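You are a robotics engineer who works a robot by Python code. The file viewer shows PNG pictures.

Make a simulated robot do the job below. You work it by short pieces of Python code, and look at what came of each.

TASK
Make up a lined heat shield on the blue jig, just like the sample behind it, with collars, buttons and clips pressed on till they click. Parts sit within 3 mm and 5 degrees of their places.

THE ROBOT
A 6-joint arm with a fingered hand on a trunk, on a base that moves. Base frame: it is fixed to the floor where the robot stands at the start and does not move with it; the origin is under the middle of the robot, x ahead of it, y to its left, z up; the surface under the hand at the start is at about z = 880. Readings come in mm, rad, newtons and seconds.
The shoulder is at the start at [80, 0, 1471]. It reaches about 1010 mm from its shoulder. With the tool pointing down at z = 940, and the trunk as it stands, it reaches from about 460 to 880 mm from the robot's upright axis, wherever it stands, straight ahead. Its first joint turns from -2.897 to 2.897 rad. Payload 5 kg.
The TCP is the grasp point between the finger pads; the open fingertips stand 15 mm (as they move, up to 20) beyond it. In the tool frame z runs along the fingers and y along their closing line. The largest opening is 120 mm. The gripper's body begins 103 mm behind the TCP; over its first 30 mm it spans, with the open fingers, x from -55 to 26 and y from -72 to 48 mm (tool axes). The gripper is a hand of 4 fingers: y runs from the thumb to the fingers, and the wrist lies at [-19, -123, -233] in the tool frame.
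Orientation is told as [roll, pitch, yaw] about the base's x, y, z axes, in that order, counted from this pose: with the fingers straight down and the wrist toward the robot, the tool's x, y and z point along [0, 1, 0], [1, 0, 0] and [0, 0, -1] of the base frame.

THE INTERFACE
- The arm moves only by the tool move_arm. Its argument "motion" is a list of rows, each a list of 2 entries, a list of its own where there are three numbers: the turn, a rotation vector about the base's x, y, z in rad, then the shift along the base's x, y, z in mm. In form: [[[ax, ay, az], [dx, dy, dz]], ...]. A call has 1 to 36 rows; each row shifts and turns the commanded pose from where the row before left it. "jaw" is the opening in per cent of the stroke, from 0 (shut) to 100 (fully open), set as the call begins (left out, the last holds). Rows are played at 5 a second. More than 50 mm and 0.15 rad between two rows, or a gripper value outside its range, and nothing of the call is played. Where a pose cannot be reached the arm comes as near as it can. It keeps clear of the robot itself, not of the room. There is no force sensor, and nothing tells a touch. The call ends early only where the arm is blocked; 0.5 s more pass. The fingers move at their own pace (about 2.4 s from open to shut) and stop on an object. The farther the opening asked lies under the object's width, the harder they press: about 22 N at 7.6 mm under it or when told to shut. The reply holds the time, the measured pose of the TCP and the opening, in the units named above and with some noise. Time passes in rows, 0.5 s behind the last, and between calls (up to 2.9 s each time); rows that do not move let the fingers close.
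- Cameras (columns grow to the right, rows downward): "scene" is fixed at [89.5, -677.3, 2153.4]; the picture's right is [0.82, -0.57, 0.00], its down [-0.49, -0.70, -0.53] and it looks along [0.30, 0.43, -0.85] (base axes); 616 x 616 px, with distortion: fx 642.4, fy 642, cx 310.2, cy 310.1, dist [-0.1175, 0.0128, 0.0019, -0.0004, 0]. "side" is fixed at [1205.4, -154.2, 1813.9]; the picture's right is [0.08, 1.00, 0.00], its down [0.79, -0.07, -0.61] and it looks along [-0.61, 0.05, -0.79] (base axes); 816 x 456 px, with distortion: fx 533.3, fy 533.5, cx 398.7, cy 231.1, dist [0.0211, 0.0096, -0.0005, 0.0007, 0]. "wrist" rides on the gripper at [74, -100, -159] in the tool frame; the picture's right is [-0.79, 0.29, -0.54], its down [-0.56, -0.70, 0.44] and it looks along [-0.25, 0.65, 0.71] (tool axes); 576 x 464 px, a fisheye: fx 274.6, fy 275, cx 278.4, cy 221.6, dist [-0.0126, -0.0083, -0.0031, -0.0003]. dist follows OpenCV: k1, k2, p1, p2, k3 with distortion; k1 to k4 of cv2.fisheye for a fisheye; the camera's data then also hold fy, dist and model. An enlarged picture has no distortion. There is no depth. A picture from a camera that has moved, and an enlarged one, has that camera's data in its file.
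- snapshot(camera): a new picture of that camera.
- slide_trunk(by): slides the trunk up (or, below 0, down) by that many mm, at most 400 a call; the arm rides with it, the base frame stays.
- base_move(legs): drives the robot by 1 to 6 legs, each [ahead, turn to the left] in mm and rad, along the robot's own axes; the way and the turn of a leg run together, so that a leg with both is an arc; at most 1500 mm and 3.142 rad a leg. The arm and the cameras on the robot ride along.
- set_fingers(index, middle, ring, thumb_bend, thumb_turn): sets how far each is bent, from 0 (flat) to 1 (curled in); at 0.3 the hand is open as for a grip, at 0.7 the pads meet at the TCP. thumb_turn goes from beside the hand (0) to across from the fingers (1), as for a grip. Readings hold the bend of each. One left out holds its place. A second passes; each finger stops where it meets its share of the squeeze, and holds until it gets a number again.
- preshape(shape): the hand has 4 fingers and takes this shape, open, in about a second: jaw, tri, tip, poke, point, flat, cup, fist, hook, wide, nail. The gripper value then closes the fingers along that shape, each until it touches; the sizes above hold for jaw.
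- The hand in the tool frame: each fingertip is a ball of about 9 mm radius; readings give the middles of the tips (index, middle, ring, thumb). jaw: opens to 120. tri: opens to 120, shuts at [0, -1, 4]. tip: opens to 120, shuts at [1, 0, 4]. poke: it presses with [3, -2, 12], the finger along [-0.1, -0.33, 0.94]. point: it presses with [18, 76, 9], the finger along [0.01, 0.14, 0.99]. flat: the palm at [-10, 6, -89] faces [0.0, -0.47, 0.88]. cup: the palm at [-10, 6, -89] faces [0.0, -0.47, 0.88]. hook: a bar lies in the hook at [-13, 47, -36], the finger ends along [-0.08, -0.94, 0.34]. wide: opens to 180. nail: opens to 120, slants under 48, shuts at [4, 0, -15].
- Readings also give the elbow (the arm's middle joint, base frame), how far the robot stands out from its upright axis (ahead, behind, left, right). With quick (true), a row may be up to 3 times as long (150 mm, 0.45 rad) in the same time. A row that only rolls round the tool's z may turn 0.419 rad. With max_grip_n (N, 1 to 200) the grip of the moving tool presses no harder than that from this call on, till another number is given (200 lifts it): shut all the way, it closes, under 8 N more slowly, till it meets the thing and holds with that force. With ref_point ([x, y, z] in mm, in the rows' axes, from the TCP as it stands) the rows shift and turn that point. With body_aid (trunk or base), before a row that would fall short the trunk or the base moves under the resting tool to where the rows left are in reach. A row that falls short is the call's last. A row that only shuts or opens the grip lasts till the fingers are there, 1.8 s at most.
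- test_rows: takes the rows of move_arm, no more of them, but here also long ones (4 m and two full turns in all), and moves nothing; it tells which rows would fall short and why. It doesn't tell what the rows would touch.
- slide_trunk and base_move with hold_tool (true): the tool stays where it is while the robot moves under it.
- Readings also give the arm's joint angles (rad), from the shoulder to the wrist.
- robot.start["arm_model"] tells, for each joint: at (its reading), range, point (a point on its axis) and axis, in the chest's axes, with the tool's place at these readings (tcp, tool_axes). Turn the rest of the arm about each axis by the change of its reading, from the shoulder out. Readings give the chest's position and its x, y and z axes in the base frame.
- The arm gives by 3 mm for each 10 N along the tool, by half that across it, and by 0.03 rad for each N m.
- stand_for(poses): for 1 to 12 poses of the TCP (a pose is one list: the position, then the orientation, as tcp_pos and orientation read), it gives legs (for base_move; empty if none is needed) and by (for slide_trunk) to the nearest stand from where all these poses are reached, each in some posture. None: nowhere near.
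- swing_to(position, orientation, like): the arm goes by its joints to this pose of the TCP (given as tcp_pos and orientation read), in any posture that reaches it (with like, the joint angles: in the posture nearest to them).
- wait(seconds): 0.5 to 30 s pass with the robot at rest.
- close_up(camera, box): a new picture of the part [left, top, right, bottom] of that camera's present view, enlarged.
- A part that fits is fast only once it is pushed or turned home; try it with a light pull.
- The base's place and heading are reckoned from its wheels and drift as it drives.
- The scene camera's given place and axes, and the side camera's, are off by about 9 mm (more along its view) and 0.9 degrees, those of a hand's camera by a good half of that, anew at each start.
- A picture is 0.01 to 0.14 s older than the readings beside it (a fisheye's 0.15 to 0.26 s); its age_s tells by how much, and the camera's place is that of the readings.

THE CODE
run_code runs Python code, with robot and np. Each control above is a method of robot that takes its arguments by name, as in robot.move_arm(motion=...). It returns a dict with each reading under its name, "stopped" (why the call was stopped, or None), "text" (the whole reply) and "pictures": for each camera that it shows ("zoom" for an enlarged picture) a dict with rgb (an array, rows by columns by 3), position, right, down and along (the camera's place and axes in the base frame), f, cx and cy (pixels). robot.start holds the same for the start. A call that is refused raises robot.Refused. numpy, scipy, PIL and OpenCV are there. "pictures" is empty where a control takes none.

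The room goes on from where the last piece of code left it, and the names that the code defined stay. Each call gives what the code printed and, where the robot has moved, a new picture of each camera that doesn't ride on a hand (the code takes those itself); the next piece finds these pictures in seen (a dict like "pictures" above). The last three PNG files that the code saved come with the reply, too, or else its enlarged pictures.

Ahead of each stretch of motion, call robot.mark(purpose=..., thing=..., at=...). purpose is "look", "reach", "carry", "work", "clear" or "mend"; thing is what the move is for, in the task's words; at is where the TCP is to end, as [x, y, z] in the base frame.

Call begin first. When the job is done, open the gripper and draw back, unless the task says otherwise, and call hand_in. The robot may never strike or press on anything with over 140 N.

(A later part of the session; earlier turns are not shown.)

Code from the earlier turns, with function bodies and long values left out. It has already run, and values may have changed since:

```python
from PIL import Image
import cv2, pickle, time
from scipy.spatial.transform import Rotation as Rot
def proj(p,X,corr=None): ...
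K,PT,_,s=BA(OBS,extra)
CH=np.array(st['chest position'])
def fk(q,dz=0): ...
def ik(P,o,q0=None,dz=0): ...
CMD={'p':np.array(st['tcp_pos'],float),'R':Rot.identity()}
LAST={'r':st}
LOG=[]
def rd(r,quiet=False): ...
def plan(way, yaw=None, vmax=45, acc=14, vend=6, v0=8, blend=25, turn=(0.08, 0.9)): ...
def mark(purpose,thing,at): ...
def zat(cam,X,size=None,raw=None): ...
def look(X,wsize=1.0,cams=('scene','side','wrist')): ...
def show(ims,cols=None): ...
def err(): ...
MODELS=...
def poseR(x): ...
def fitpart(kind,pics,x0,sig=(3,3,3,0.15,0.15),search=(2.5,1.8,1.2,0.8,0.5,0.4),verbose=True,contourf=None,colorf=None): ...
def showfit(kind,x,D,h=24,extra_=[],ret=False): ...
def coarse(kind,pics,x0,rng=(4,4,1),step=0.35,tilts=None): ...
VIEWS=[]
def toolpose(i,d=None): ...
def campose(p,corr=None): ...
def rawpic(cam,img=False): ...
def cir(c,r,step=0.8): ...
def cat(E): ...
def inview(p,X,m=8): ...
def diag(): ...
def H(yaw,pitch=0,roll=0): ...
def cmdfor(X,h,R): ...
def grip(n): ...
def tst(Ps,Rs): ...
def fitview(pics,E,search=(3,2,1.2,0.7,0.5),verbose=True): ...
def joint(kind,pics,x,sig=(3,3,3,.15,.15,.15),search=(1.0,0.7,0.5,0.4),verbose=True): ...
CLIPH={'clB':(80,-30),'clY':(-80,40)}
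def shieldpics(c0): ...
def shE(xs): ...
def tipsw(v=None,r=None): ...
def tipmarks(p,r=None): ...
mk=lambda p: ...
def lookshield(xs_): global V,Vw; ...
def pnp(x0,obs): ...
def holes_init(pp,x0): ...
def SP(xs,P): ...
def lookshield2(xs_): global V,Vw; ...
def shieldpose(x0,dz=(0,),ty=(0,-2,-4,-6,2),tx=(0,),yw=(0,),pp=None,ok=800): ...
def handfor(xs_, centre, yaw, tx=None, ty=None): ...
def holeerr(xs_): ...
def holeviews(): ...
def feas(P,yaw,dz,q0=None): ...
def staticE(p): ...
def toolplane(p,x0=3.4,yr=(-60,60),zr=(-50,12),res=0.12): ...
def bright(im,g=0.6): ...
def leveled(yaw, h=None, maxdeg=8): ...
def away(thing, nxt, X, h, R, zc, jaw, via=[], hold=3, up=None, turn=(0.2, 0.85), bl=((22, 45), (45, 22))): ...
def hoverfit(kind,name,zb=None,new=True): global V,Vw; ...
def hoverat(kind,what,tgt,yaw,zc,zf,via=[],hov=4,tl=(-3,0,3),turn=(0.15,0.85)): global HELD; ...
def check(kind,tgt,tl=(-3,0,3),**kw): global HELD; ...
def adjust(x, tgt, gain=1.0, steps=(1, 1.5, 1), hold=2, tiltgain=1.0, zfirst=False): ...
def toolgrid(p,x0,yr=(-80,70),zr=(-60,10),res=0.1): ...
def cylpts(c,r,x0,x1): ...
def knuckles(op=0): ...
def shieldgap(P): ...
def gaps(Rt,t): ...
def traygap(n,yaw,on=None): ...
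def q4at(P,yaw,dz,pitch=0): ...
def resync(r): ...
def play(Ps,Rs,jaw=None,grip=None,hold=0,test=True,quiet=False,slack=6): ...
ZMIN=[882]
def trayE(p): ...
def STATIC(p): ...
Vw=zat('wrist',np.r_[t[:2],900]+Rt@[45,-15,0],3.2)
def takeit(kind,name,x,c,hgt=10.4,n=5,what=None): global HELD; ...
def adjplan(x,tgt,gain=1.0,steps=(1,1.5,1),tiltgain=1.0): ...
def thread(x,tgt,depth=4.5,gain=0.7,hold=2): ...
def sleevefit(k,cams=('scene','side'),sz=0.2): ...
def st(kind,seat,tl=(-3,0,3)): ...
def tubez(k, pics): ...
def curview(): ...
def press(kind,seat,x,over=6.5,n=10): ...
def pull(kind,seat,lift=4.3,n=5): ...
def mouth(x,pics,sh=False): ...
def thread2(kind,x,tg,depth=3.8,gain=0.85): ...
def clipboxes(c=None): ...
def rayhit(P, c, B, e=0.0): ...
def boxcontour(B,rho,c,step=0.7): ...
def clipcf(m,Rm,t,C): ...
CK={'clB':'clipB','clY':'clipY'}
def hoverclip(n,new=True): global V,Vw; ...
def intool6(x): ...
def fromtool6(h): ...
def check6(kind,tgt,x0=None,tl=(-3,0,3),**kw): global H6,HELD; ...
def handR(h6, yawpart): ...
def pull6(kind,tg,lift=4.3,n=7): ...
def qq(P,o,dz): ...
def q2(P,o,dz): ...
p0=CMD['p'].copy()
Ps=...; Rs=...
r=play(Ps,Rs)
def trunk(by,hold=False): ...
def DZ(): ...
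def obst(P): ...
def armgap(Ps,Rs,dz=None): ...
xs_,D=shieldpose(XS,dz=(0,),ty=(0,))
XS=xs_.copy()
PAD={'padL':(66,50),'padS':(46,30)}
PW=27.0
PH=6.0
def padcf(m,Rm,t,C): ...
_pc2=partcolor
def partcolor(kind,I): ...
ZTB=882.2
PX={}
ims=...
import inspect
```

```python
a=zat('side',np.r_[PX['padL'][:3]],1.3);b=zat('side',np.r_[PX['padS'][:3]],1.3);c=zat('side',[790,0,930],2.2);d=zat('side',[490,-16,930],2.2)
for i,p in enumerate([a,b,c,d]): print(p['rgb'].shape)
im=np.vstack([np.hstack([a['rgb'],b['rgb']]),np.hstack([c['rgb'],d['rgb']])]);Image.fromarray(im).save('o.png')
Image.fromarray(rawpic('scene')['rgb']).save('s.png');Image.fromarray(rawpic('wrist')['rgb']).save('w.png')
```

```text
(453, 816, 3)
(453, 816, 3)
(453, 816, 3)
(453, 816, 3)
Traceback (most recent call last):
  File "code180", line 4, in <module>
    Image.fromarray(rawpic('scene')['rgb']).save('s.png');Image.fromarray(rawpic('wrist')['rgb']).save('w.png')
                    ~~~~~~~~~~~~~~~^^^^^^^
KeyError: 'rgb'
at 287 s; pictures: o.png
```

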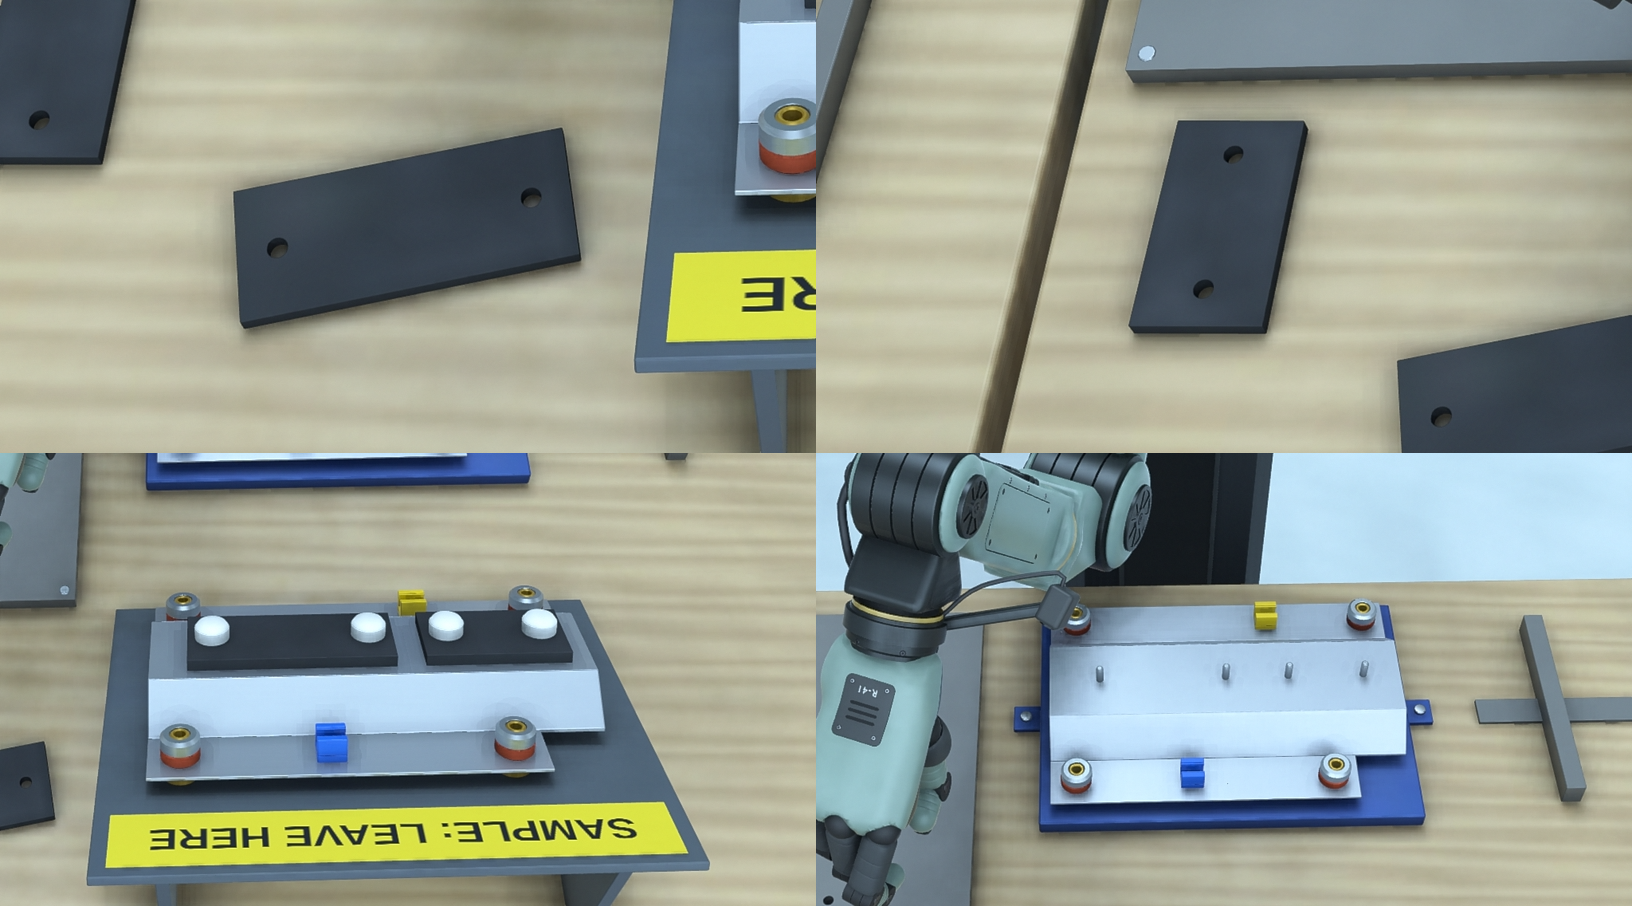

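```python
seenw=set()
for l in LOG:
    f=np.array(l[5]);k=(round(l[6]),round(f[0,2]))
    if k in seenw: continue
    seenw.add(k);print(l[0],l[6],f[0],f[3],f[1])
for c in('scene','wrist'):
    p=robot.snapshot(camera=c)['pictures'][c];Image.fromarray(p['rgb']).resize((p['rgb'].shape[1]*2,p['rgb'].shape[0]*2)).save(c+'.png')
```

```text
0.9 116.1 [-0.2 64.1  4.5] [  0.8 -70.5   2.3] [-11.5  -3.2 -49.9]
5.0 25.2 [ 0.8 21.1  4.6] [ -0.3 -22.5   3.6] [-10.3  -4.1 -55.7]
7.5 7.2 [ 1.5 12.8  4.6] [  0.2 -12.1   3.1] [-11.5  -3.2 -57.8]
9.7 6.3 [ 1.5 12.8  4.6] [ -1.1 -11.4   3.3] [-10.5  -3.2 -70.4]
12.5 24.4 [ 1.1 22.3  5.2] [ -0.4 -23.2   3.8] [-10.6  -4.6 -56.8]
14.8 24.4 [ 0.7 21.8  5.5] [ -0.4 -23.2   3.8] [-10.4  -3.9 -56. ]
25.8 23.4 [ 0.6 20.5  5.6] [  0.3 -22.8   2.6] [-11.8  -3.4 -55.8]
27.3 8.8 [ 1.7 11.   4.7] [  0.3 -13.6   3.3] [-12.2  -4.2 -61.5]
33.6 23.1 [ 0.8 20.9  5. ] [  0.1 -22.3   3.3] [-11.3  -4.  -58.8]
39.3 7.7 [ 2.4 11.1  5.2] [  0.6 -14.4   3.3] [-10.4  -4.5 -62.2]
42.5 4.5 [ 2.4 11.1  5.2] [ -0.2 -14.2   2.6] [-10.6  -3.5 -70. ]
56.0 109.0 [-0.1 67.   4. ] [ -0.2 -69.5   3.3] [-11.9  -4.7 -56.2]
58.7 21.4 [  3.2  18.6 -15.2] [  3.  -21.3 -16.3] [-12.3  -3.9 -55.1]
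60.6 18.7 [  3.6  18.5 -14.9] [  2.8 -18.7 -17.2] [-12.4  -4.  -55.3]
62.5 0.1 [  4.7   7.3 -15. ] [  1.7 -11.5 -17.7] [-11.3  -5.4 -66.4]
66.9 20.0 [  3.7  19.2 -15.3] [  1.9 -19.7 -16.3] [-10.8  -4.1 -55.4]
69.8 111.2 [-0.5 63.8  4.2] [ -0.3 -65.8   3.7] [-11.5  -4.  -55. ]
72.9 99.7 [-1.1 55.6  4.6] [ -1.5 -59.    3.7] [-10.2  -4.5 -66.1]
74.8 99.4 [-0.6 55.9  4.8] [ -0.6 -59.2   4.2] [-10.4  -2.6 -69.2]
75.6 97.7 [-0.4 56.2  4.8] [ -0.6 -59.2   4.2] [-10.4  -2.6 -69.2]
77.2 71.4 [-0.1 45.6  4. ] [  0.1 -48.    3.5] [-10.9  -4.  -54.3]
78.9 111.8 [-0.3 61.6  5. ] [ -1.  -65.8   2.6] [-10.9  -4.  -54.3]
82.4 110.2 [-0.1 65.8  4.3] [  0.5 -66.6   2.4] [-10.9  -4.  -54.3]
84.8 105.2 [ 1.8 58.9  5.7] [ -0.1 -62.4   4.3] [-11.   -4.6 -59.9]
86.8 107.0 [ 0.2 58.7  6. ] [  1.  -61.4   3.8] [-11.8  -2.9 -68.3]
90.7 102.8 [-0.2 57.8  4.9] [  0.8 -61.    3.6] [-11.8  -2.9 -68.3]
93.3 102.1 [-0.2 57.8  4.9] [  0.  -61.3   3.5] [-11.8  -2.9 -68.3]
101.8 111.7 [-0.2 67.3  4.2] [ -0.2 -68.6   2.6] [-11.   -3.9 -55.8]
107.3 32.3 [  3.3  26.7 -14.5] [  3.5 -26.8 -16.3] [-11.6  -4.2 -56.1]
111.2 16.3 [  3.8  15.2 -13.6] [  3.2 -20.  -18. ] [-12.   -4.5 -61.7]
112.6 14.8 [  4.5  15.  -14.4] [  3.2 -20.  -18. ] [-12.1  -3.1 -66.4]
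117.6 14.5 [  4.5  15.  -14.4] [  2.7 -20.1 -16.5] [-12.1  -3.1 -66.4]
119.0 30.9 [  3.   24.6 -14. ] [  2.7 -26.3 -15.7] [-12.4  -5.  -56. ]
124.8 18.0 [  6.   16.4 -15.3] [  3.  -20.3 -16.8] [-11.   -5.5 -63. ]
133.9 32.1 [  3.6  24.8 -13.3] [  2.4 -26.4 -16.9] [-10.7  -4.6 -56.3]
139.2 26.4 [  4.6  21.2 -16.3] [  3.3 -21.1 -18.2] [-10.6  -3.  -66.6]
143.6 17.3 [  4.   15.9 -15.3] [  2.8 -20.6 -16. ] [-11.5  -5.  -58.4]
152.7 33.1 [  3.   24.3 -15.7] [  1.7 -26.8 -15.8] [-10.5  -4.8 -55.7]
159.6 17.6 [  3.7  16.8 -14.4] [  2.8 -20.3 -17.4] [-10.3  -3.4 -62.8]
163.0 12.8 [  4.4  15.1 -13.7] [  2.8 -20.5 -15.9] [-10.3  -3.4 -62.8]
174.1 16.4 [  3.3  16.  -15.1] [  2.7 -20.5 -16.9] [-10.9  -5.1 -61.9]
176.9 15.1 [  3.3  16.  -15.1] [  2.8 -19.9 -16.2] [-10.8  -2.4 -66.9]
185.8 32.7 [  2.3  26.6 -15.3] [  3.  -25.5 -16.7] [-10.9  -4.2 -57.3]
188.7 32.5 [  2.3  26.6 -15.3] [  2.9 -25.8 -16.3] [-11.5  -4.6 -56.2]
195.1 17.0 [  5.2  16.6 -13.9] [  3.6 -20.4 -17.6] [-10.6  -2.7 -66.3]
202.8 32.8 [  3.6  25.3 -13.7] [  3.2 -26.8 -15.9] [-10.7  -4.6 -56.9]
221.3 14.0 [  4.7  14.4 -14.8] [  2.  -20.1 -15.9] [-10.5  -3.2 -68.1]
240.7 30.6 [  3.9  24.2 -15.5] [  3.  -24.3 -15.9] [-11.5  -4.2 -55.9]
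246.6 12.1 [  5.4  13.  -14.2] [  2.7 -18.2 -16.8] [-11.6  -3.5 -63.5]
248.2 11.3 [  5.1  12.7 -14.1] [  3.8 -18.9 -17.2] [-11.1  -3.2 -68.5]
253.9 11.3 [  5.4  13.4 -15.4] [  3.8 -18.9 -17.2] [-11.1  -3.2 -68.5]
255.9 11.5 [  5.1  12.  -14.6] [  3.8 -18.9 -17.2] [-11.1  -3.2 -68.5]
257.2 10.1 [  5.2  10.9 -14.8] [  3.4 -19.8 -16.1] [-11.1  -3.2 -68.5]
259.3 31.0 [  2.5  24.8 -14.6] [  3.1 -25.  -17. ] [-11.   -4.9 -54.7]
274.6 9.3 [  5.2  12.9 -14.3] [  2.9 -17.7 -17. ] [-10.2  -2.5 -68.9]
275.4 12.0 [  6.4  12.7 -16.4] [  4.7 -18.3 -16.2] [-10.2  -2.5 -68.9]
276.7 9.0 [  5.1  11.4 -15.5] [  2.9 -18.5 -16.5] [-10.2  -2.5 -68.9]
282.3 29.7 [  2.8  24.4 -15. ] [  2.3 -24.6 -15.8] [-11.4  -4.2 -54.7]
at 287 s; pictures: scene.png, wrist.png
```

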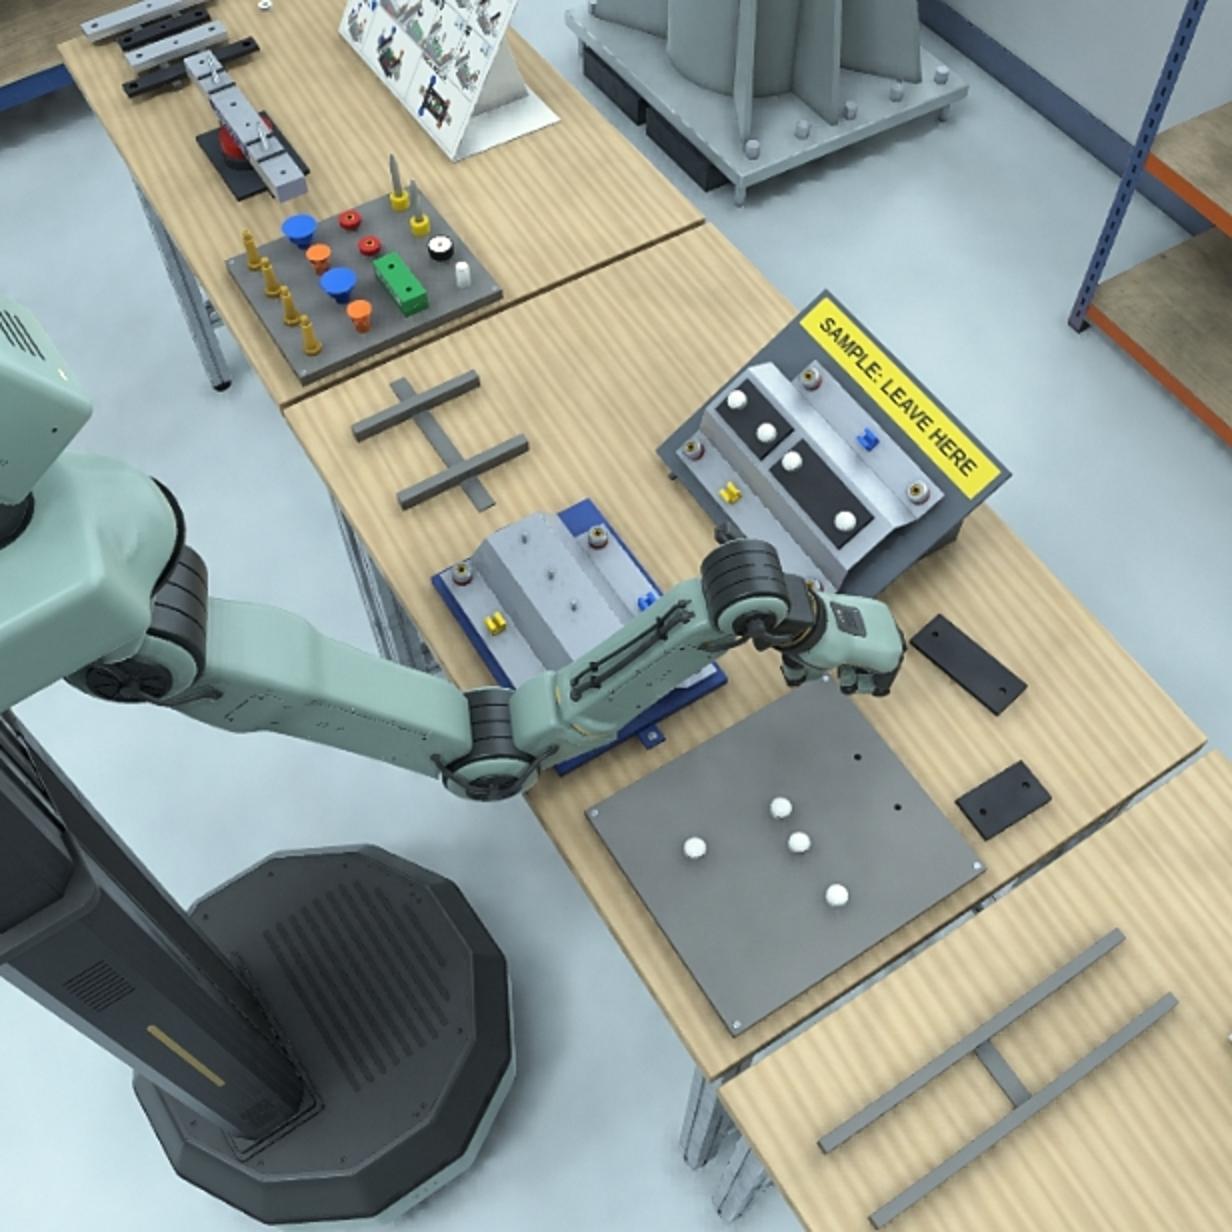

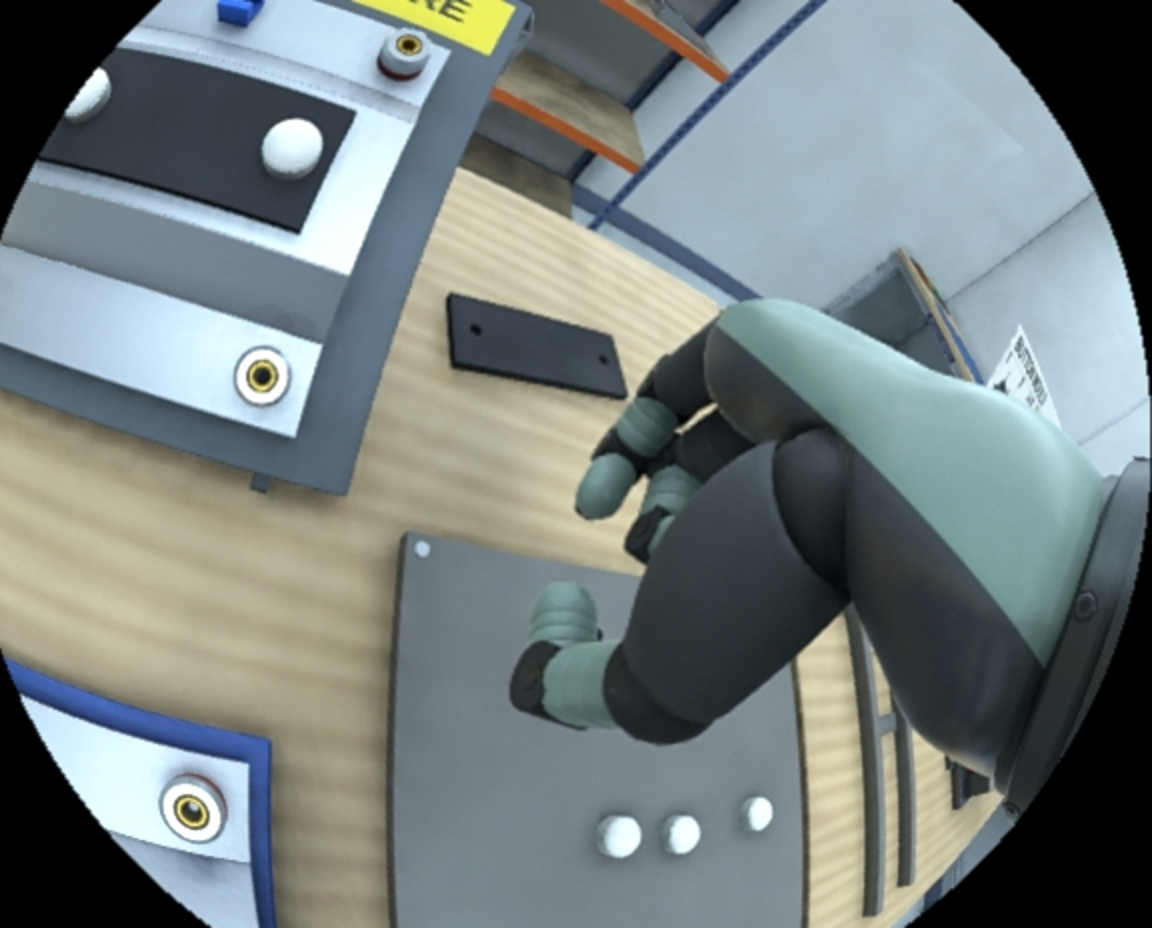

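```python
for nm in('padL','padS'):
    pp=[zat('side',PX[nm][:3],1.0),zat('scene',PX[nm][:3],1.0)]
    for pw_,dl in((27,0),(27.2,0.2),(27.4,0.4)):
        PW=pw_;MODELS[nm]['L']=PAD[nm][0]+dl
        x,D=fitpart(nm,pp,np.r_[PX[nm][:2],882.2,0,0,PX[nm][5]],sig=(3,3,1,.001,.001,.15),search=(1.2,0.8,0.5,0.4))
    PW=27.;MODELS[nm]['L']=PAD[nm][0]
print(MODELS['padL'].keys())
R=H(7.3);T=np.r_[830.8,-311.9,915]
Ps,Rs=plan([[T[0],T[1],965],T],R,blend=[(80,30)],v0=6,acc=12,vend=4,turn=(0.05,0.8));print(len(Ps),tst(Ps,Rs),armgap(Ps,Rs))
```

```text
padL pos [ 831.   -311.9   881.58] tilt deg [0.02 0.06 7.29] n [308, 193] inl 390 med 0.1 sd [0.02 0.02 0.04] [0.04 0.05 0.03]
padL pos [ 830.78 -311.9   881.33] tilt deg [-0.   -0.05  7.29] n [306, 295] inl 510 med 0.11 sd [0.02 0.03 0.04] [0.04 0.05 0.03]
padL pos [ 830.75 -311.64  881.32] tilt deg [ 0.01 -0.01  7.29] n [263, 251] inl 451 med 0.09 sd [0.02 0.03 0.04] [0.04 0.05 0.03]
padS pos [ 745.96 -459.    881.63] tilt deg [ -0.02   0.02 -94.67] n [250, 235] inl 271 med 0.16 sd [0.04 0.02 0.05] [0.06 0.05 0.04]
padS pos [ 745.8  -458.97  881.46] tilt deg [  0.     0.01 -94.73] n [241, 244] inl 422 med 0.11 sd [0.03 0.02 0.04] [0.05 0.05 0.04]
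padS pos [ 745.82 -458.7   881.53] tilt deg [  0.     0.01 -94.7 ] n [207, 186] inl 312 med 0.08 sd [0.03 0.02 0.05] [0.05 0.05 0.05]
dict_keys(['cf', 'L', 'hy'])
9 every row is in reach [(-10, np.float64(1.8), np.float64(-1.78)), (-1, np.float64(1.74), np.float64(-1.75)), (16, np.float64(1.61), np.float64(-1.69)), (43, np.float64(1.42), np.float64(-1.61)), (76, np.float64(1.17), np.float64(-1.51)), (106, np.float64(0.85), np.float64(-1.38)), (123, np.float64(0.7), np.float64(-1.27)), (120, np.float64(0.67), np.float64(-1.24)), (119, np.float64(0.66), np.float64(-1.23))]
at 287 s; pictures: scene, side, 1078_zoom.png, 1079_zoom.png, 1080_zoom.png
```

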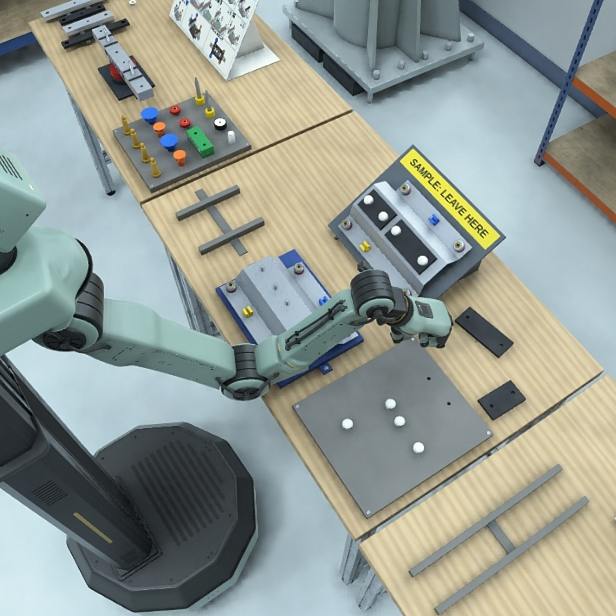

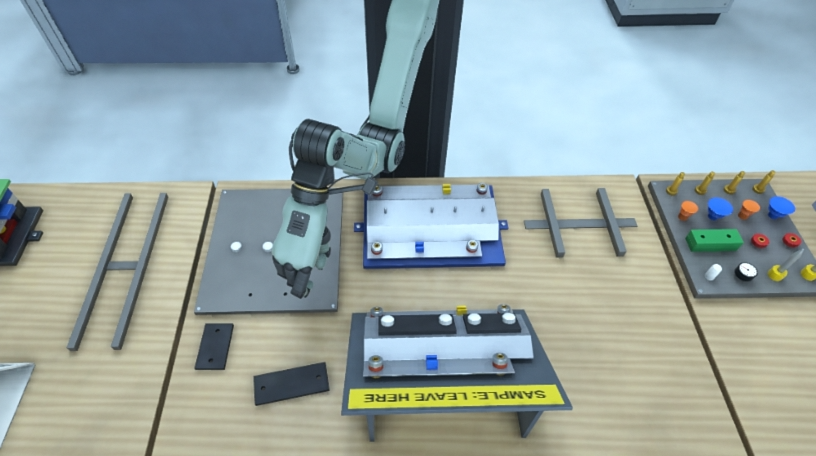

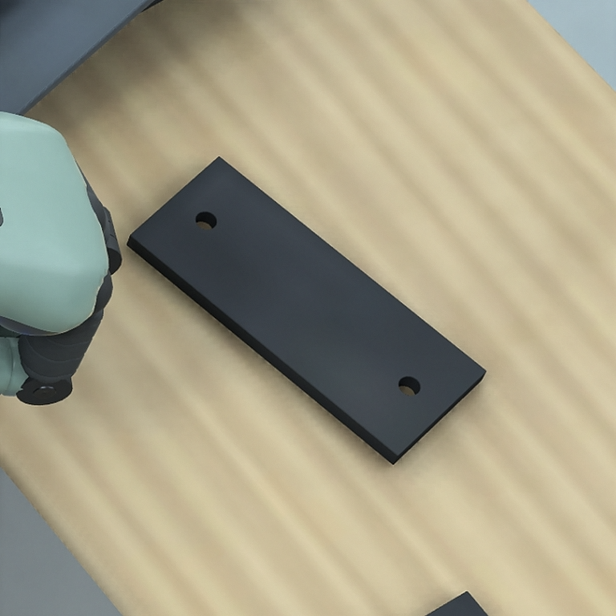

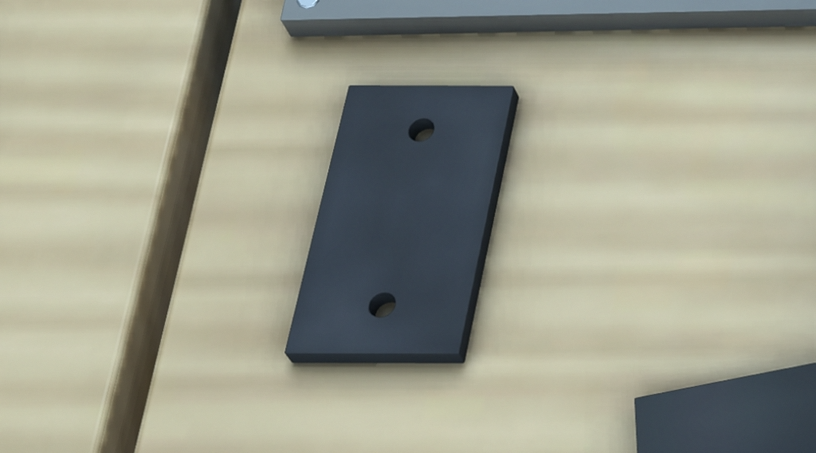

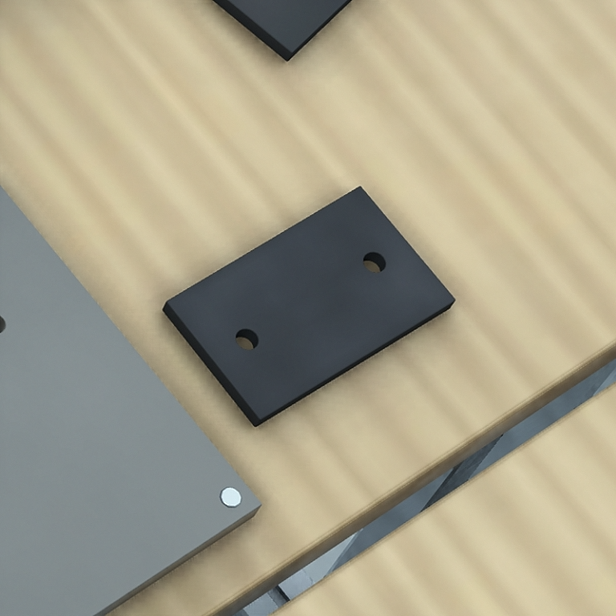

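```python
PW=27.2
for nm in PAD: MODELS[nm]['L']=PAD[nm][0]+0.2
PX['padL']=np.r_[830.8,-311.9,881.4,0,0,np.radians(7.29)];PX['padS']=np.r_[745.8,-459.0,881.5,0,0,np.radians(-94.72)]
gx,gy=np.meshgrid(np.arange(330,950,6.),np.arange(-520,200,6.));GP=np.stack([gx,gy,gx*0],-1);GP[...,2]=obst(GP);GP=GP.reshape(-1,3);GP=GP[GP[:,2]>0]
def armdist(Ps,Rs,dz=None):
    dz=DZ() if dz is None else dz;q=np.array(LAST['r']['joint angles']);out=[]
    for P,R_ in zip(Ps,Rs):
        q,c_=ik(P,R_.as_euler('xyz'),q,dz);pts=fk(q,dz)[2];s=np.r_[np.linspace(pts[1],pts[3],10),np.linspace(pts[3],pts[5],12)]
        out.append((int(np.linalg.norm(s[:,None]-GP[None],axis=2).min()),pts[3].round().astype(int).tolist()))
    return out
print(armdist([CMD['p']]+list(Ps),[CMD['R']]+Rs));print(Ps)
```

```text
[(72, [317, -119, 964]), (71, [320, -120, 967]), (71, [328, -125, 976]), (76, [342, -136, 993]), (98, [363, -151, 1022]), (124, [385, -167, 1060]), (164, [407, -181, 1110]), (179, [413, -183, 1127]), (177, [412, -183, 1124]), (176, [412, -183, 1123])]
[[ 665.38 -266.48  965.  ]
 [ 681.51 -270.91  965.  ]
 [ 708.41 -278.29  965.  ]
 [ 746.06 -288.63  965.  ]
 [ 783.66 -298.96  963.56]
 [ 818.16 -308.43  954.33]
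 [ 830.8  -311.9   933.59]
 [ 830.8  -311.9   918.72]
 [ 830.8  -311.9   915.  ]]
at 287 s; pictures: none, as the robot has not moved
```

```python
R=H(7.3,0.5);T=cmdfor(np.r_[PX['padL'][:2],912],np.array([1.5,-1.0,0]),R);print(T)
Ps,Rs=plan([[T[0],T[1],965],T],R,blend=[(80,30)],v0=6,acc=12,vend=4,turn=(0.05,0.8))
mark('reach','long pad',[T[0],T[1],885]);r=play(Ps,Rs,jaw=46,hold=2)
print(r['joint angles'])
V=look(np.r_[PX['padL'][:2],895],1.6);show([V['side']['rgb'],V['scene']['rgb'],V['wrist']['rgb']])
```

```text
[ 832.38 -313.86  913.69]
t 289.5 stop None tcp [831.8, -313.0, 911.2] meas-cmd [-0.58  0.86 -2.49] ori [-0.001, 0.01, 0.124] w 54.4 chestz 1275.1
   tips [[1.5, 37.3, -10.4], [-11.4, -4.2, -54.7], [-32.5, -7.8, -65.4], [0.5, -37.0, -11.0]] bend [0.58, 0.93, 0.95, 0.42, 1.0]
[0.501, 1.107, 0.0, 0.63, 0.377, -1.222, -0.66]
at 290 s; pictures: scene, side, v0162.png
```

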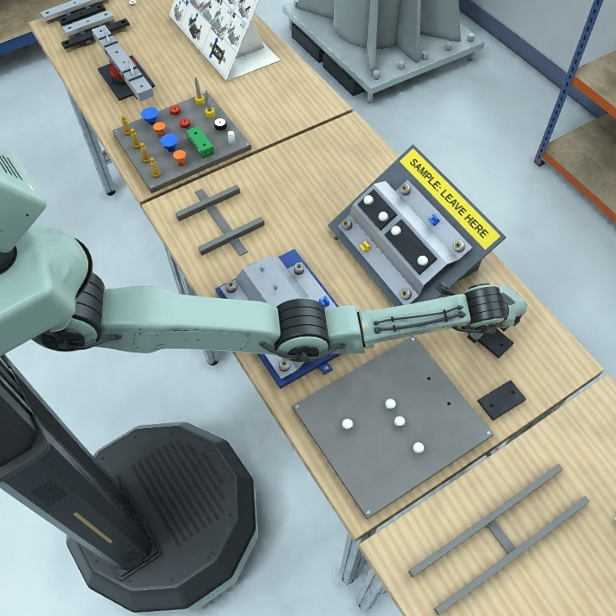

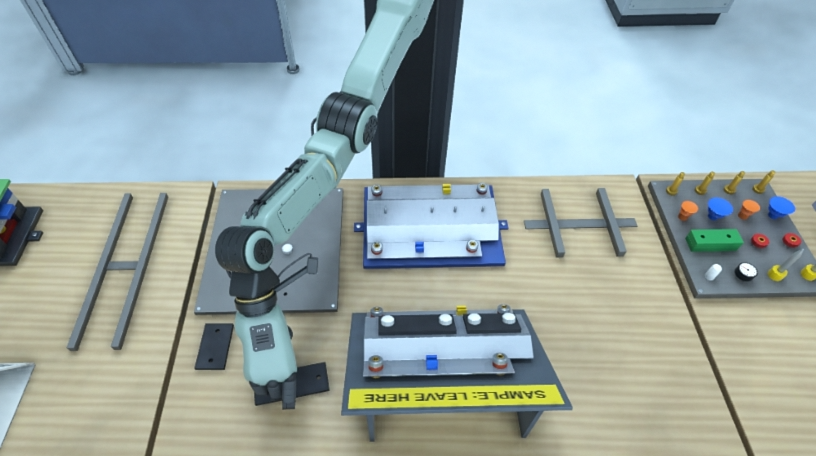

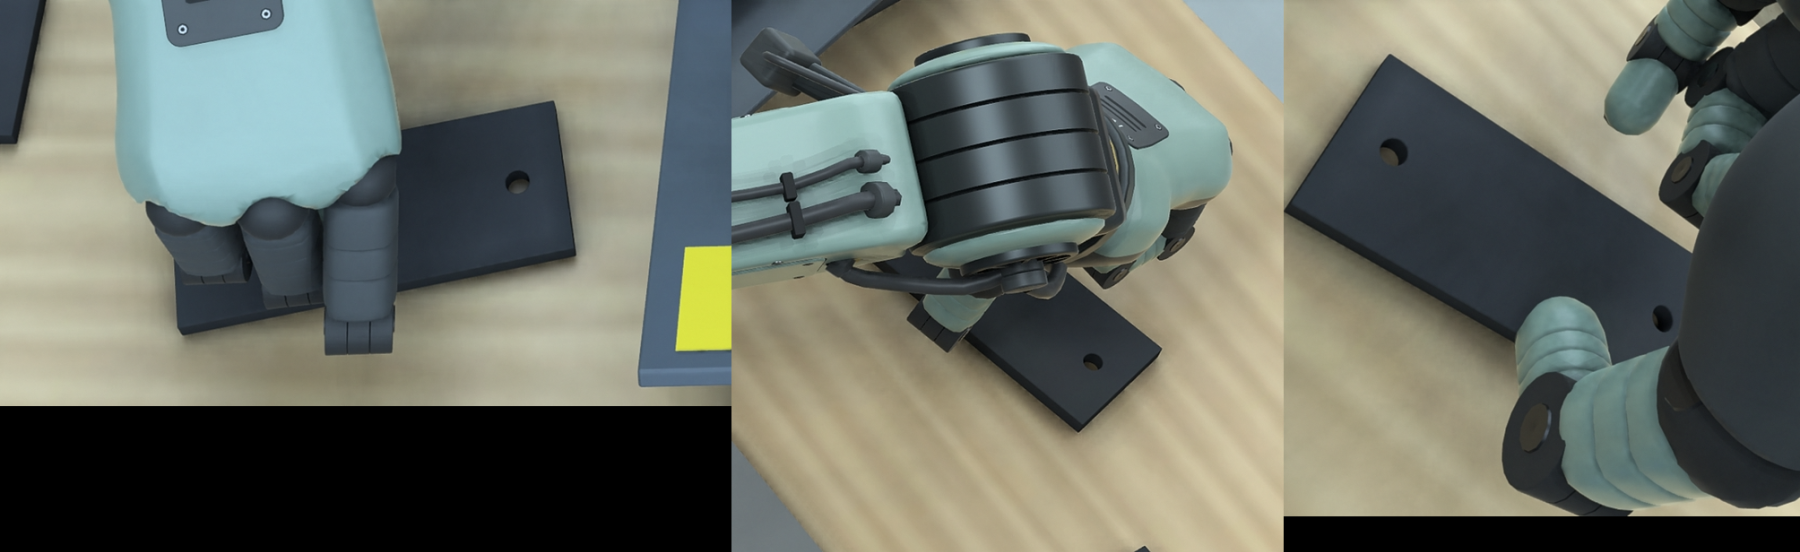

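```python
for k_,m_ in MODELS.items(): print(k_,{a:b for a,b in m_.items() if a!='cf'})
tw=tipsw();print(tw)
a=zat('wrist',tw[0],0.7);b=zat('wrist',tw[3],0.7);show([bright(a['rgb']),bright(b['rgb'])])
```

```text
sleeve {'poly': [(3.5, 0), (11, 0), (11, 9.6), (10.6, 10), (5.9, 10), (5.9, 28), (5.1, 29), (4.1, 29), (3.5, 28.4)], 'c': [(11, 0.2), (10.8, 9.8), (5.9, 28), (5.1, 29), (3.5, 28.4)], 'l': [(11, 1, 9), (5.9, 12, 27)], 'img': array([[0, 0, 0, ..., 0, 0, 0],
       [0, 0, 0, ..., 0, 0, 0],
       [0, 0, 0, ..., 0, 0, 0],
       ...,
       [0, 0, 0, ..., 0, 0, 0],
       [0, 0, 0, ..., 0, 0, 0],
       [0, 0, 0, ..., 0, 0, 0]], shape=(700, 400), dtype=uint8)}
ring {'poly': [(7.5, 0), (11, 0), (12, 1), (12, 7), (11, 8), (7.5, 8), (6.5, 7), (6.5, 1)], 'c': [(12, 1), (12, 7), (6.5, 7), (6.5, 1)], 'l': [(12, 1.5, 7)], 'img': array([[0, 0, 0, ..., 0, 0, 0],
       [0, 0, 0, ..., 0, 0, 0],
       [0, 0, 0, ..., 0, 0, 0],
       ...,
       [0, 0, 0, ..., 0, 0, 0],
       [0, 0, 0, ..., 0, 0, 0],
       [0, 0, 0, ..., 0, 0, 0]], shape=(700, 400), dtype=uint8)}
collar {'poly': [(7.3, 0), (12, 0), (12, 7), (10, 9), (6.3, 9), (6.3, 1)], 'c': [(11.95, 0.1), (12, 7), (10, 9), (6.3, 9), (6.3, 1.0)], 'l': [(12, 1, 6.5)], 'img': array([[0, 0, 0, ..., 0, 0, 0],
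       [0, 0, 0, ..., 0, 0, 0],
       [0, 0, 0, ..., 0, 0, 0],
       ...,
       [0, 0, 0, ..., 0, 0, 0],
       [0, 0, 0, ..., 0, 0, 0],
       [0, 0, 0, ..., 0, 0, 0]], shape=(700, 400), dtype=uint8)}
button {'poly': [(0, 0), (11, 0), (11, 8), (9, 9.8), (5, 11.5), (0, 12)], 'c': [(11, 0.1), (11, 8)], 'l': [(11, 1, 7.5)], 'img': array([[1, 1, 1, ..., 0, 0, 0],
       [1, 1, 1, ..., 0, 0, 0],
       [1, 1, 1, ..., 0, 0, 0],
       ...,
       [0, 0, 0, ..., 0, 0, 0],
       [0, 0, 0, ..., 0, 0, 0],
       [0, 0, 0, ..., 0, 0, 0]], shape=(700, 400), dtype=uint8)}
tube {'poly': [(3.5, 0), (11, 0), (11, 9.6), (10.6, 10), (5.9, 10), (5.9, 28), (5.1, 29), (4.1, 29), (3.5, 28.4)], 'c': [(5.9, 28), (5.1, 29), (3.5, 28.4)], 'l': [(5.9, 22, 27)], 'img': array([[0, 0, 0, ..., 0, 0, 0],
       [0, 0, 0, ..., 0, 0, 0],
       [0, 0, 0, ..., 0, 0, 0],
       ...,
       [0, 0, 0, ..., 0, 0, 0],
       [0, 0, 0, ..., 0, 0, 0],
       [0, 0, 0, ..., 0, 0, 0]], shape=(700, 400), dtype=uint8)}
mouth {'poly': [(3.5, 0), (11, 0), (11, 9.6), (10.6, 10), (5.9, 10), (5.9, 28), (5.1, 29), (4.1, 29), (3.5, 28.4)], 'c': [(5.1, 29), (3.5, 28.4)], 'l': [], 'img': array([[0, 0, 0, ..., 0, 0, 0],
       [0, 0, 0, ..., 0, 0, 0],
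       [0, 0, 0, ..., 0, 0, 0],
       ...,
       [0, 0, 0, ..., 0, 0, 0],
       [0, 0, 0, ..., 0, 0, 0],
       [0, 0, 0, ..., 0, 0, 0]], shape=(700, 400), dtype=uint8)}
clipB {}
clipY {}
padL {'L': 66.2, 'hy': 50}
padS {'L': 46.2, 'hy': 30}
[[ 868.76 -307.08  921.82]
 [ 829.62 -325.1   966.48]
 [ 828.82 -346.48  977.21]
 [ 795.19 -317.51  923.07]]
at 290 s; pictures: v0163.png
```

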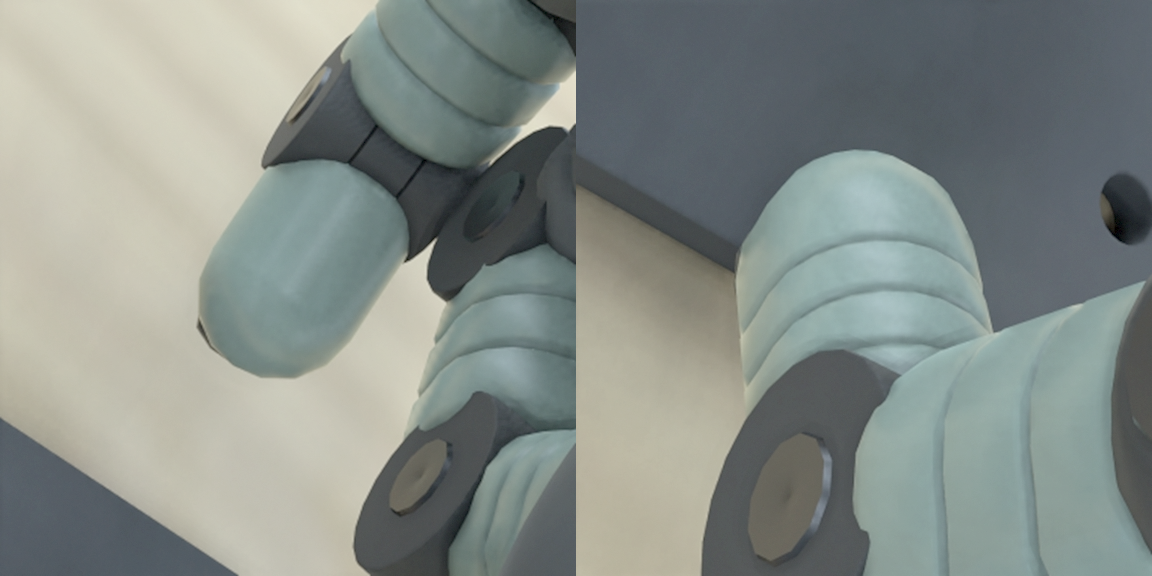

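```python
def padE(kind,x,p):
    Rm=poseR(x);P,Tn=padcf(MODELS[kind],Rm,x[:3],campose(p)[1]);return P@Rm.T+x[:3],Tn@Rm.T
def padhover(kind,rng=(4,4,0)):
    global V,Vw
    x0=PX[kind];V=look(x0[:3]+[0,0,5],1.8,('side','wrist'));V['side']=zat('side',x0[:3]+[0,0,5],1.0);Rt,t=toolpose(curview());Vw=zat('wrist',np.r_[x0[:2],900]+Rt@[60,-40,0],3.4)
    xw=coarse(kind,[V['wrist']],x0,rng);VIEWS[curview()]['d'][3:5]+=(x0-xw)[:2]
    fitview([Vw,V['wrist']],cat([STATIC(Vw),padE(kind,x0,Vw)]),search=(2,1.2,0.7,0.5))
    x,D=joint(kind,[V['wrist'],V['side']],x0,sig=(1,1,.05,.002,.002,.02));diag();ims=showfit(kind,x,D,h=75,ret=True)
    tw=tipsw();Rm=poseR(x);print('tips in pad frame',(tw[[0,3]]-x[:3])@Rm);Rt,t=toolpose(curview());print('tcp in pad frame',(t-x[:3])@Rm,'tool y',Rt[:,1]@Rm,'tool x',Rt[:,0]@Rm,'t-cmd',t-CMD['p'])
    return x,ims
x,ims=padhover('padL');show(ims)
```

```text
view 118 d [-1.16  1.38 -3.57 -0.24  0.03 -0.88] n 412 inl 383 med 0.09 sd [0.09 0.11 0.13]
padL pos [ 830.76 -312.05  881.4 ] tilt [0.02 0.01 7.27] n [203, 195] inl 338 med 0.04 sd [0.04 0.04 0.05] view moved [ 0.04 -0.03 -0.06]
true-cmd [-0.72  0.54 -2.88] read-cmd [-0.58  0.86 -2.49] fk-cmd [-1.87  0.27 -2.33] rot true-cmd [-1.13  1.9  -3.52] q [0.501, 1.107, 0.0, 0.63, 0.377, -1.222, -0.66]
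tips in pad frame [[ 38.14   0.04  39.41]
 [-36.15  -0.74  40.8 ]]
tcp in pad frame [ 0.73 -1.36 29.41] tool y [ 1.   -0.   -0.01] tool x [ 0.  1. -0.] t-cmd [-0.72  0.54 -2.88]
at 290 s; pictures: v0164.png
```

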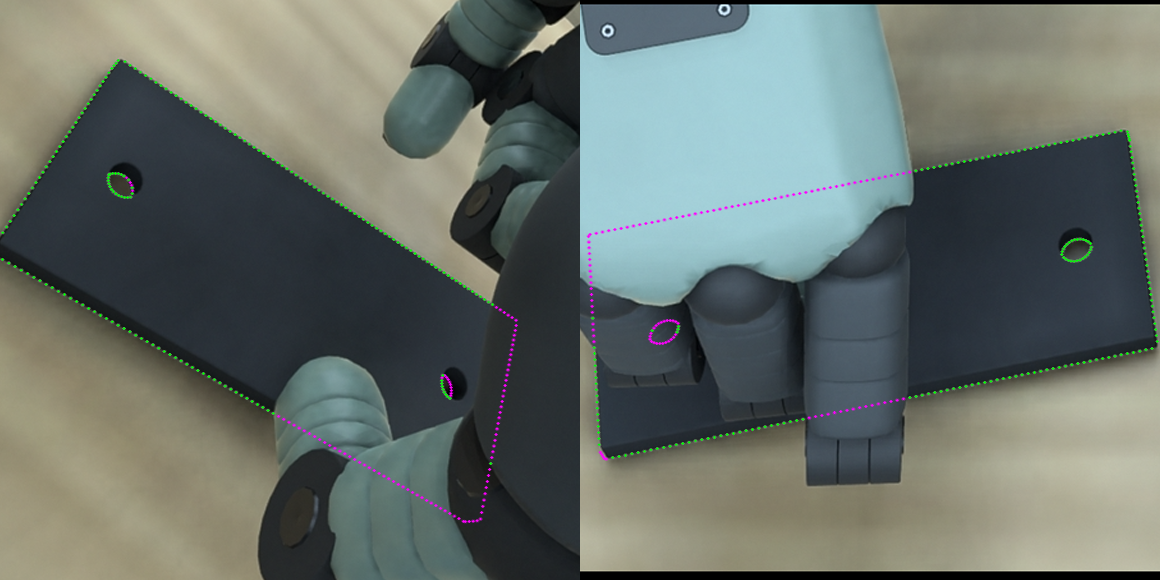

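```python
ZMIN[0]=872
Rm=poseR(x);d=Rm@np.array([-0.9,-1.3,0]);p0=CMD['p'].copy();R=H(7.4,0.2)
zs=np.array([5,14,22,27,29.6,30.8]);us=np.array([.4,.8,1,1,1,1]);dr=(R*CMD['R'].inv()).as_rotvec()
Ps=[p0+d*u-[0,0,z] for u,z in zip(us,zs)];Rs=[Rot.from_rotvec(dr*u)*CMD['R'] for u in us]
r=play(Ps,Rs,jaw=43.3,hold=2)
x,ims=padhover('padL',(2,2,0));show(ims)
```

```text
t 291.2 stop None tcp [831.4, -314.2, 880.3] meas-cmd [-0.25  1.06 -2.59] ori [-0.002, 0.008, 0.128] w 51.4 chestz 1275.1
   tips [[1.3, 35.4, -11.4], [-12.0, -3.6, -54.7], [-33.0, -8.3, -64.9], [1.0, -36.2, -13.2]] bend [0.6, 0.93, 0.95, 0.41, 1.0]
view 119 d [-0.71  2.43 -0.18 -1.18  0.24  0.64] n 270 inl 202 med 0.12 sd [0.1  0.08 0.18]
padL pos [ 830.76 -312.04  881.39] tilt [ 0.02 -0.15  7.31] n [157, 174] inl 257 med 0.08 sd [0.04 0.04 0.05] view moved [ 0.58  0.02 -0.22]
true-cmd [-1.03  0.85 -1.56] read-cmd [-0.25  1.06 -2.59] fk-cmd [-0.82  0.36 -2.23] rot true-cmd [-4.64 18.15  0.66] q [0.503, 1.107, 0.0, 0.539, 0.396, -1.136, -0.709]
tips in pad frame [[ 35.22  -0.93  10.46]
 [-36.31  -1.39  14.03]]
tcp in pad frame [-0.44 -2.34 -0.06] tool y [ 1.    0.   -0.02] tool x [-0.  1. -0.] t-cmd [-1.03  0.85 -1.56]
at 291 s; pictures: scene, side, v0165.png
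```

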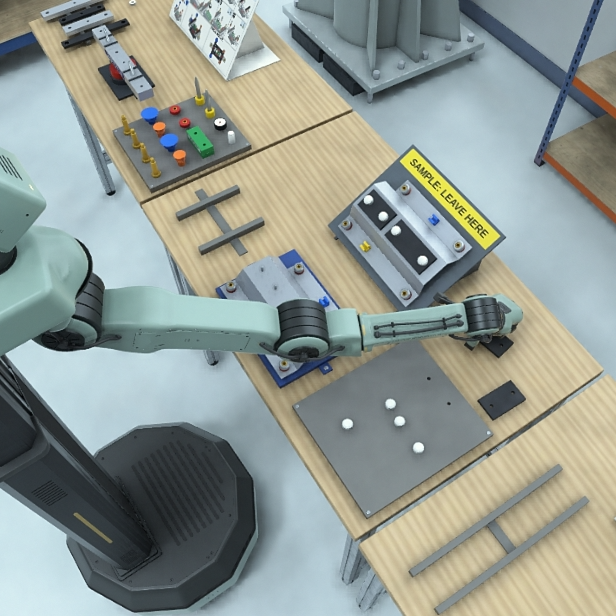

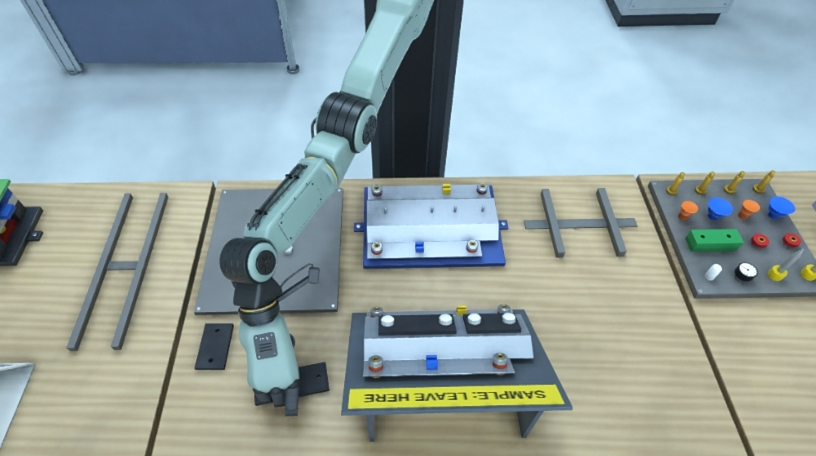

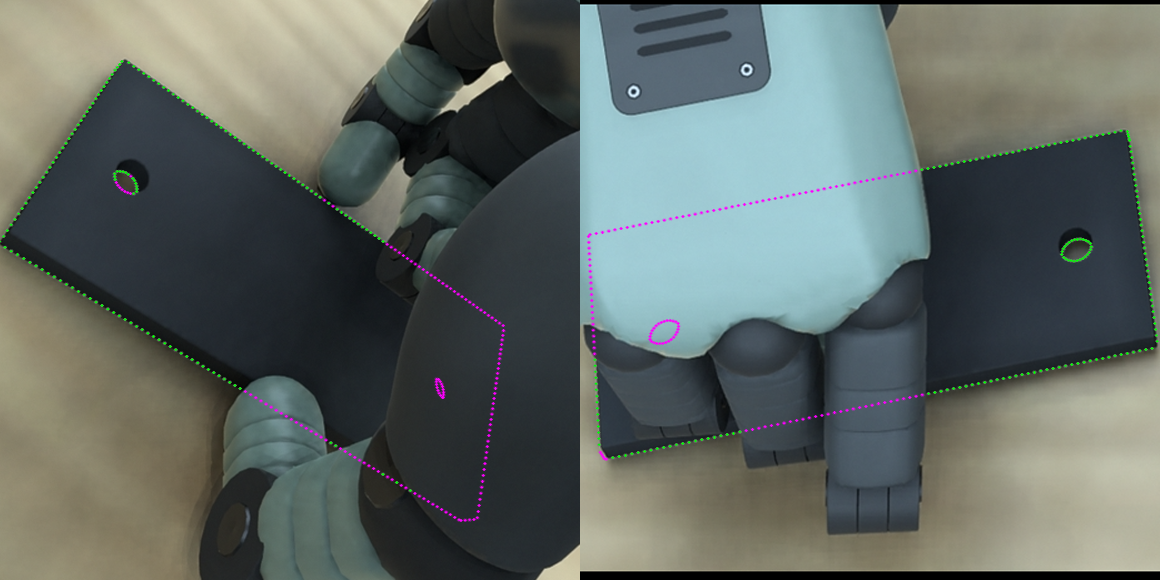

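```python
v=curview();VIEWS[v]['d']=np.zeros(6);x0=np.r_[830.76,-312.05,881.4,0,0,np.radians(7.28)];PX['padL']=x0
D=fitview([V['wrist']],padE('padL',x0,V['wrist']),search=(1.5,1,0.7,0.5));diag()
print((tipsw()[[0,3]]-x0[:3])@poseR(x0))
D=fitview([Vw,V['wrist']],cat([STATIC(Vw),padE('padL',x0,Vw)]),search=(0.7,0.5));diag()
print((tipsw()[[0,3]]-x0[:3])@poseR(x0))
im=Vw['rgb'].copy();Eall=cat([STATIC(Vw),padE('padL',x0,Vw)])[0];m=inview(Vw,Eall);
for u_,v_ in proj(Vw,Eall[m]): cv2.circle(im,(int(u_),int(v_)),1,(255,0,255),-1)
a=zat('wrist',tipsw()[3]+[-15,0,0],1.0);b=zat('wrist',tipsw()[0],0.8)
show([im,bright(a['rgb']),bright(b['rgb'])])
```

```text
view 119 d [-1.02  0.88  0.64  0.67  0.3  -1.73] n 121 inl 111 med 0.05 sd [0.38 0.1  0.55]
true-cmd [ 0.23  0.89 -3.71] read-cmd [-0.25  1.06 -2.59] fk-cmd [-0.82  0.36 -2.23] rot true-cmd [-1.02  0.88  0.64] q [0.503, 1.107, 0.0, 0.539, 0.396, -1.136, -0.709]
[[ 36.27  -1.04   9.02]
 [-35.32  -1.53  11.15]]
view 119 d [-1.54  1.35  0.3   0.42  0.18 -1.35] n 321 inl 282 med 0.1 sd [0.07 0.08 0.17]
true-cmd [-0.02  0.77 -3.32] read-cmd [-0.25  1.06 -2.59] fk-cmd [-0.82  0.36 -2.23] rot true-cmd [-1.54  1.35  0.3 ] q [0.503, 1.107, 0.0, 0.539, 0.396, -1.136, -0.709]
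[[ 36.02  -1.13   9.39]
 [-35.57  -1.6   11.55]]
at 291 s; pictures: v0166.png
```

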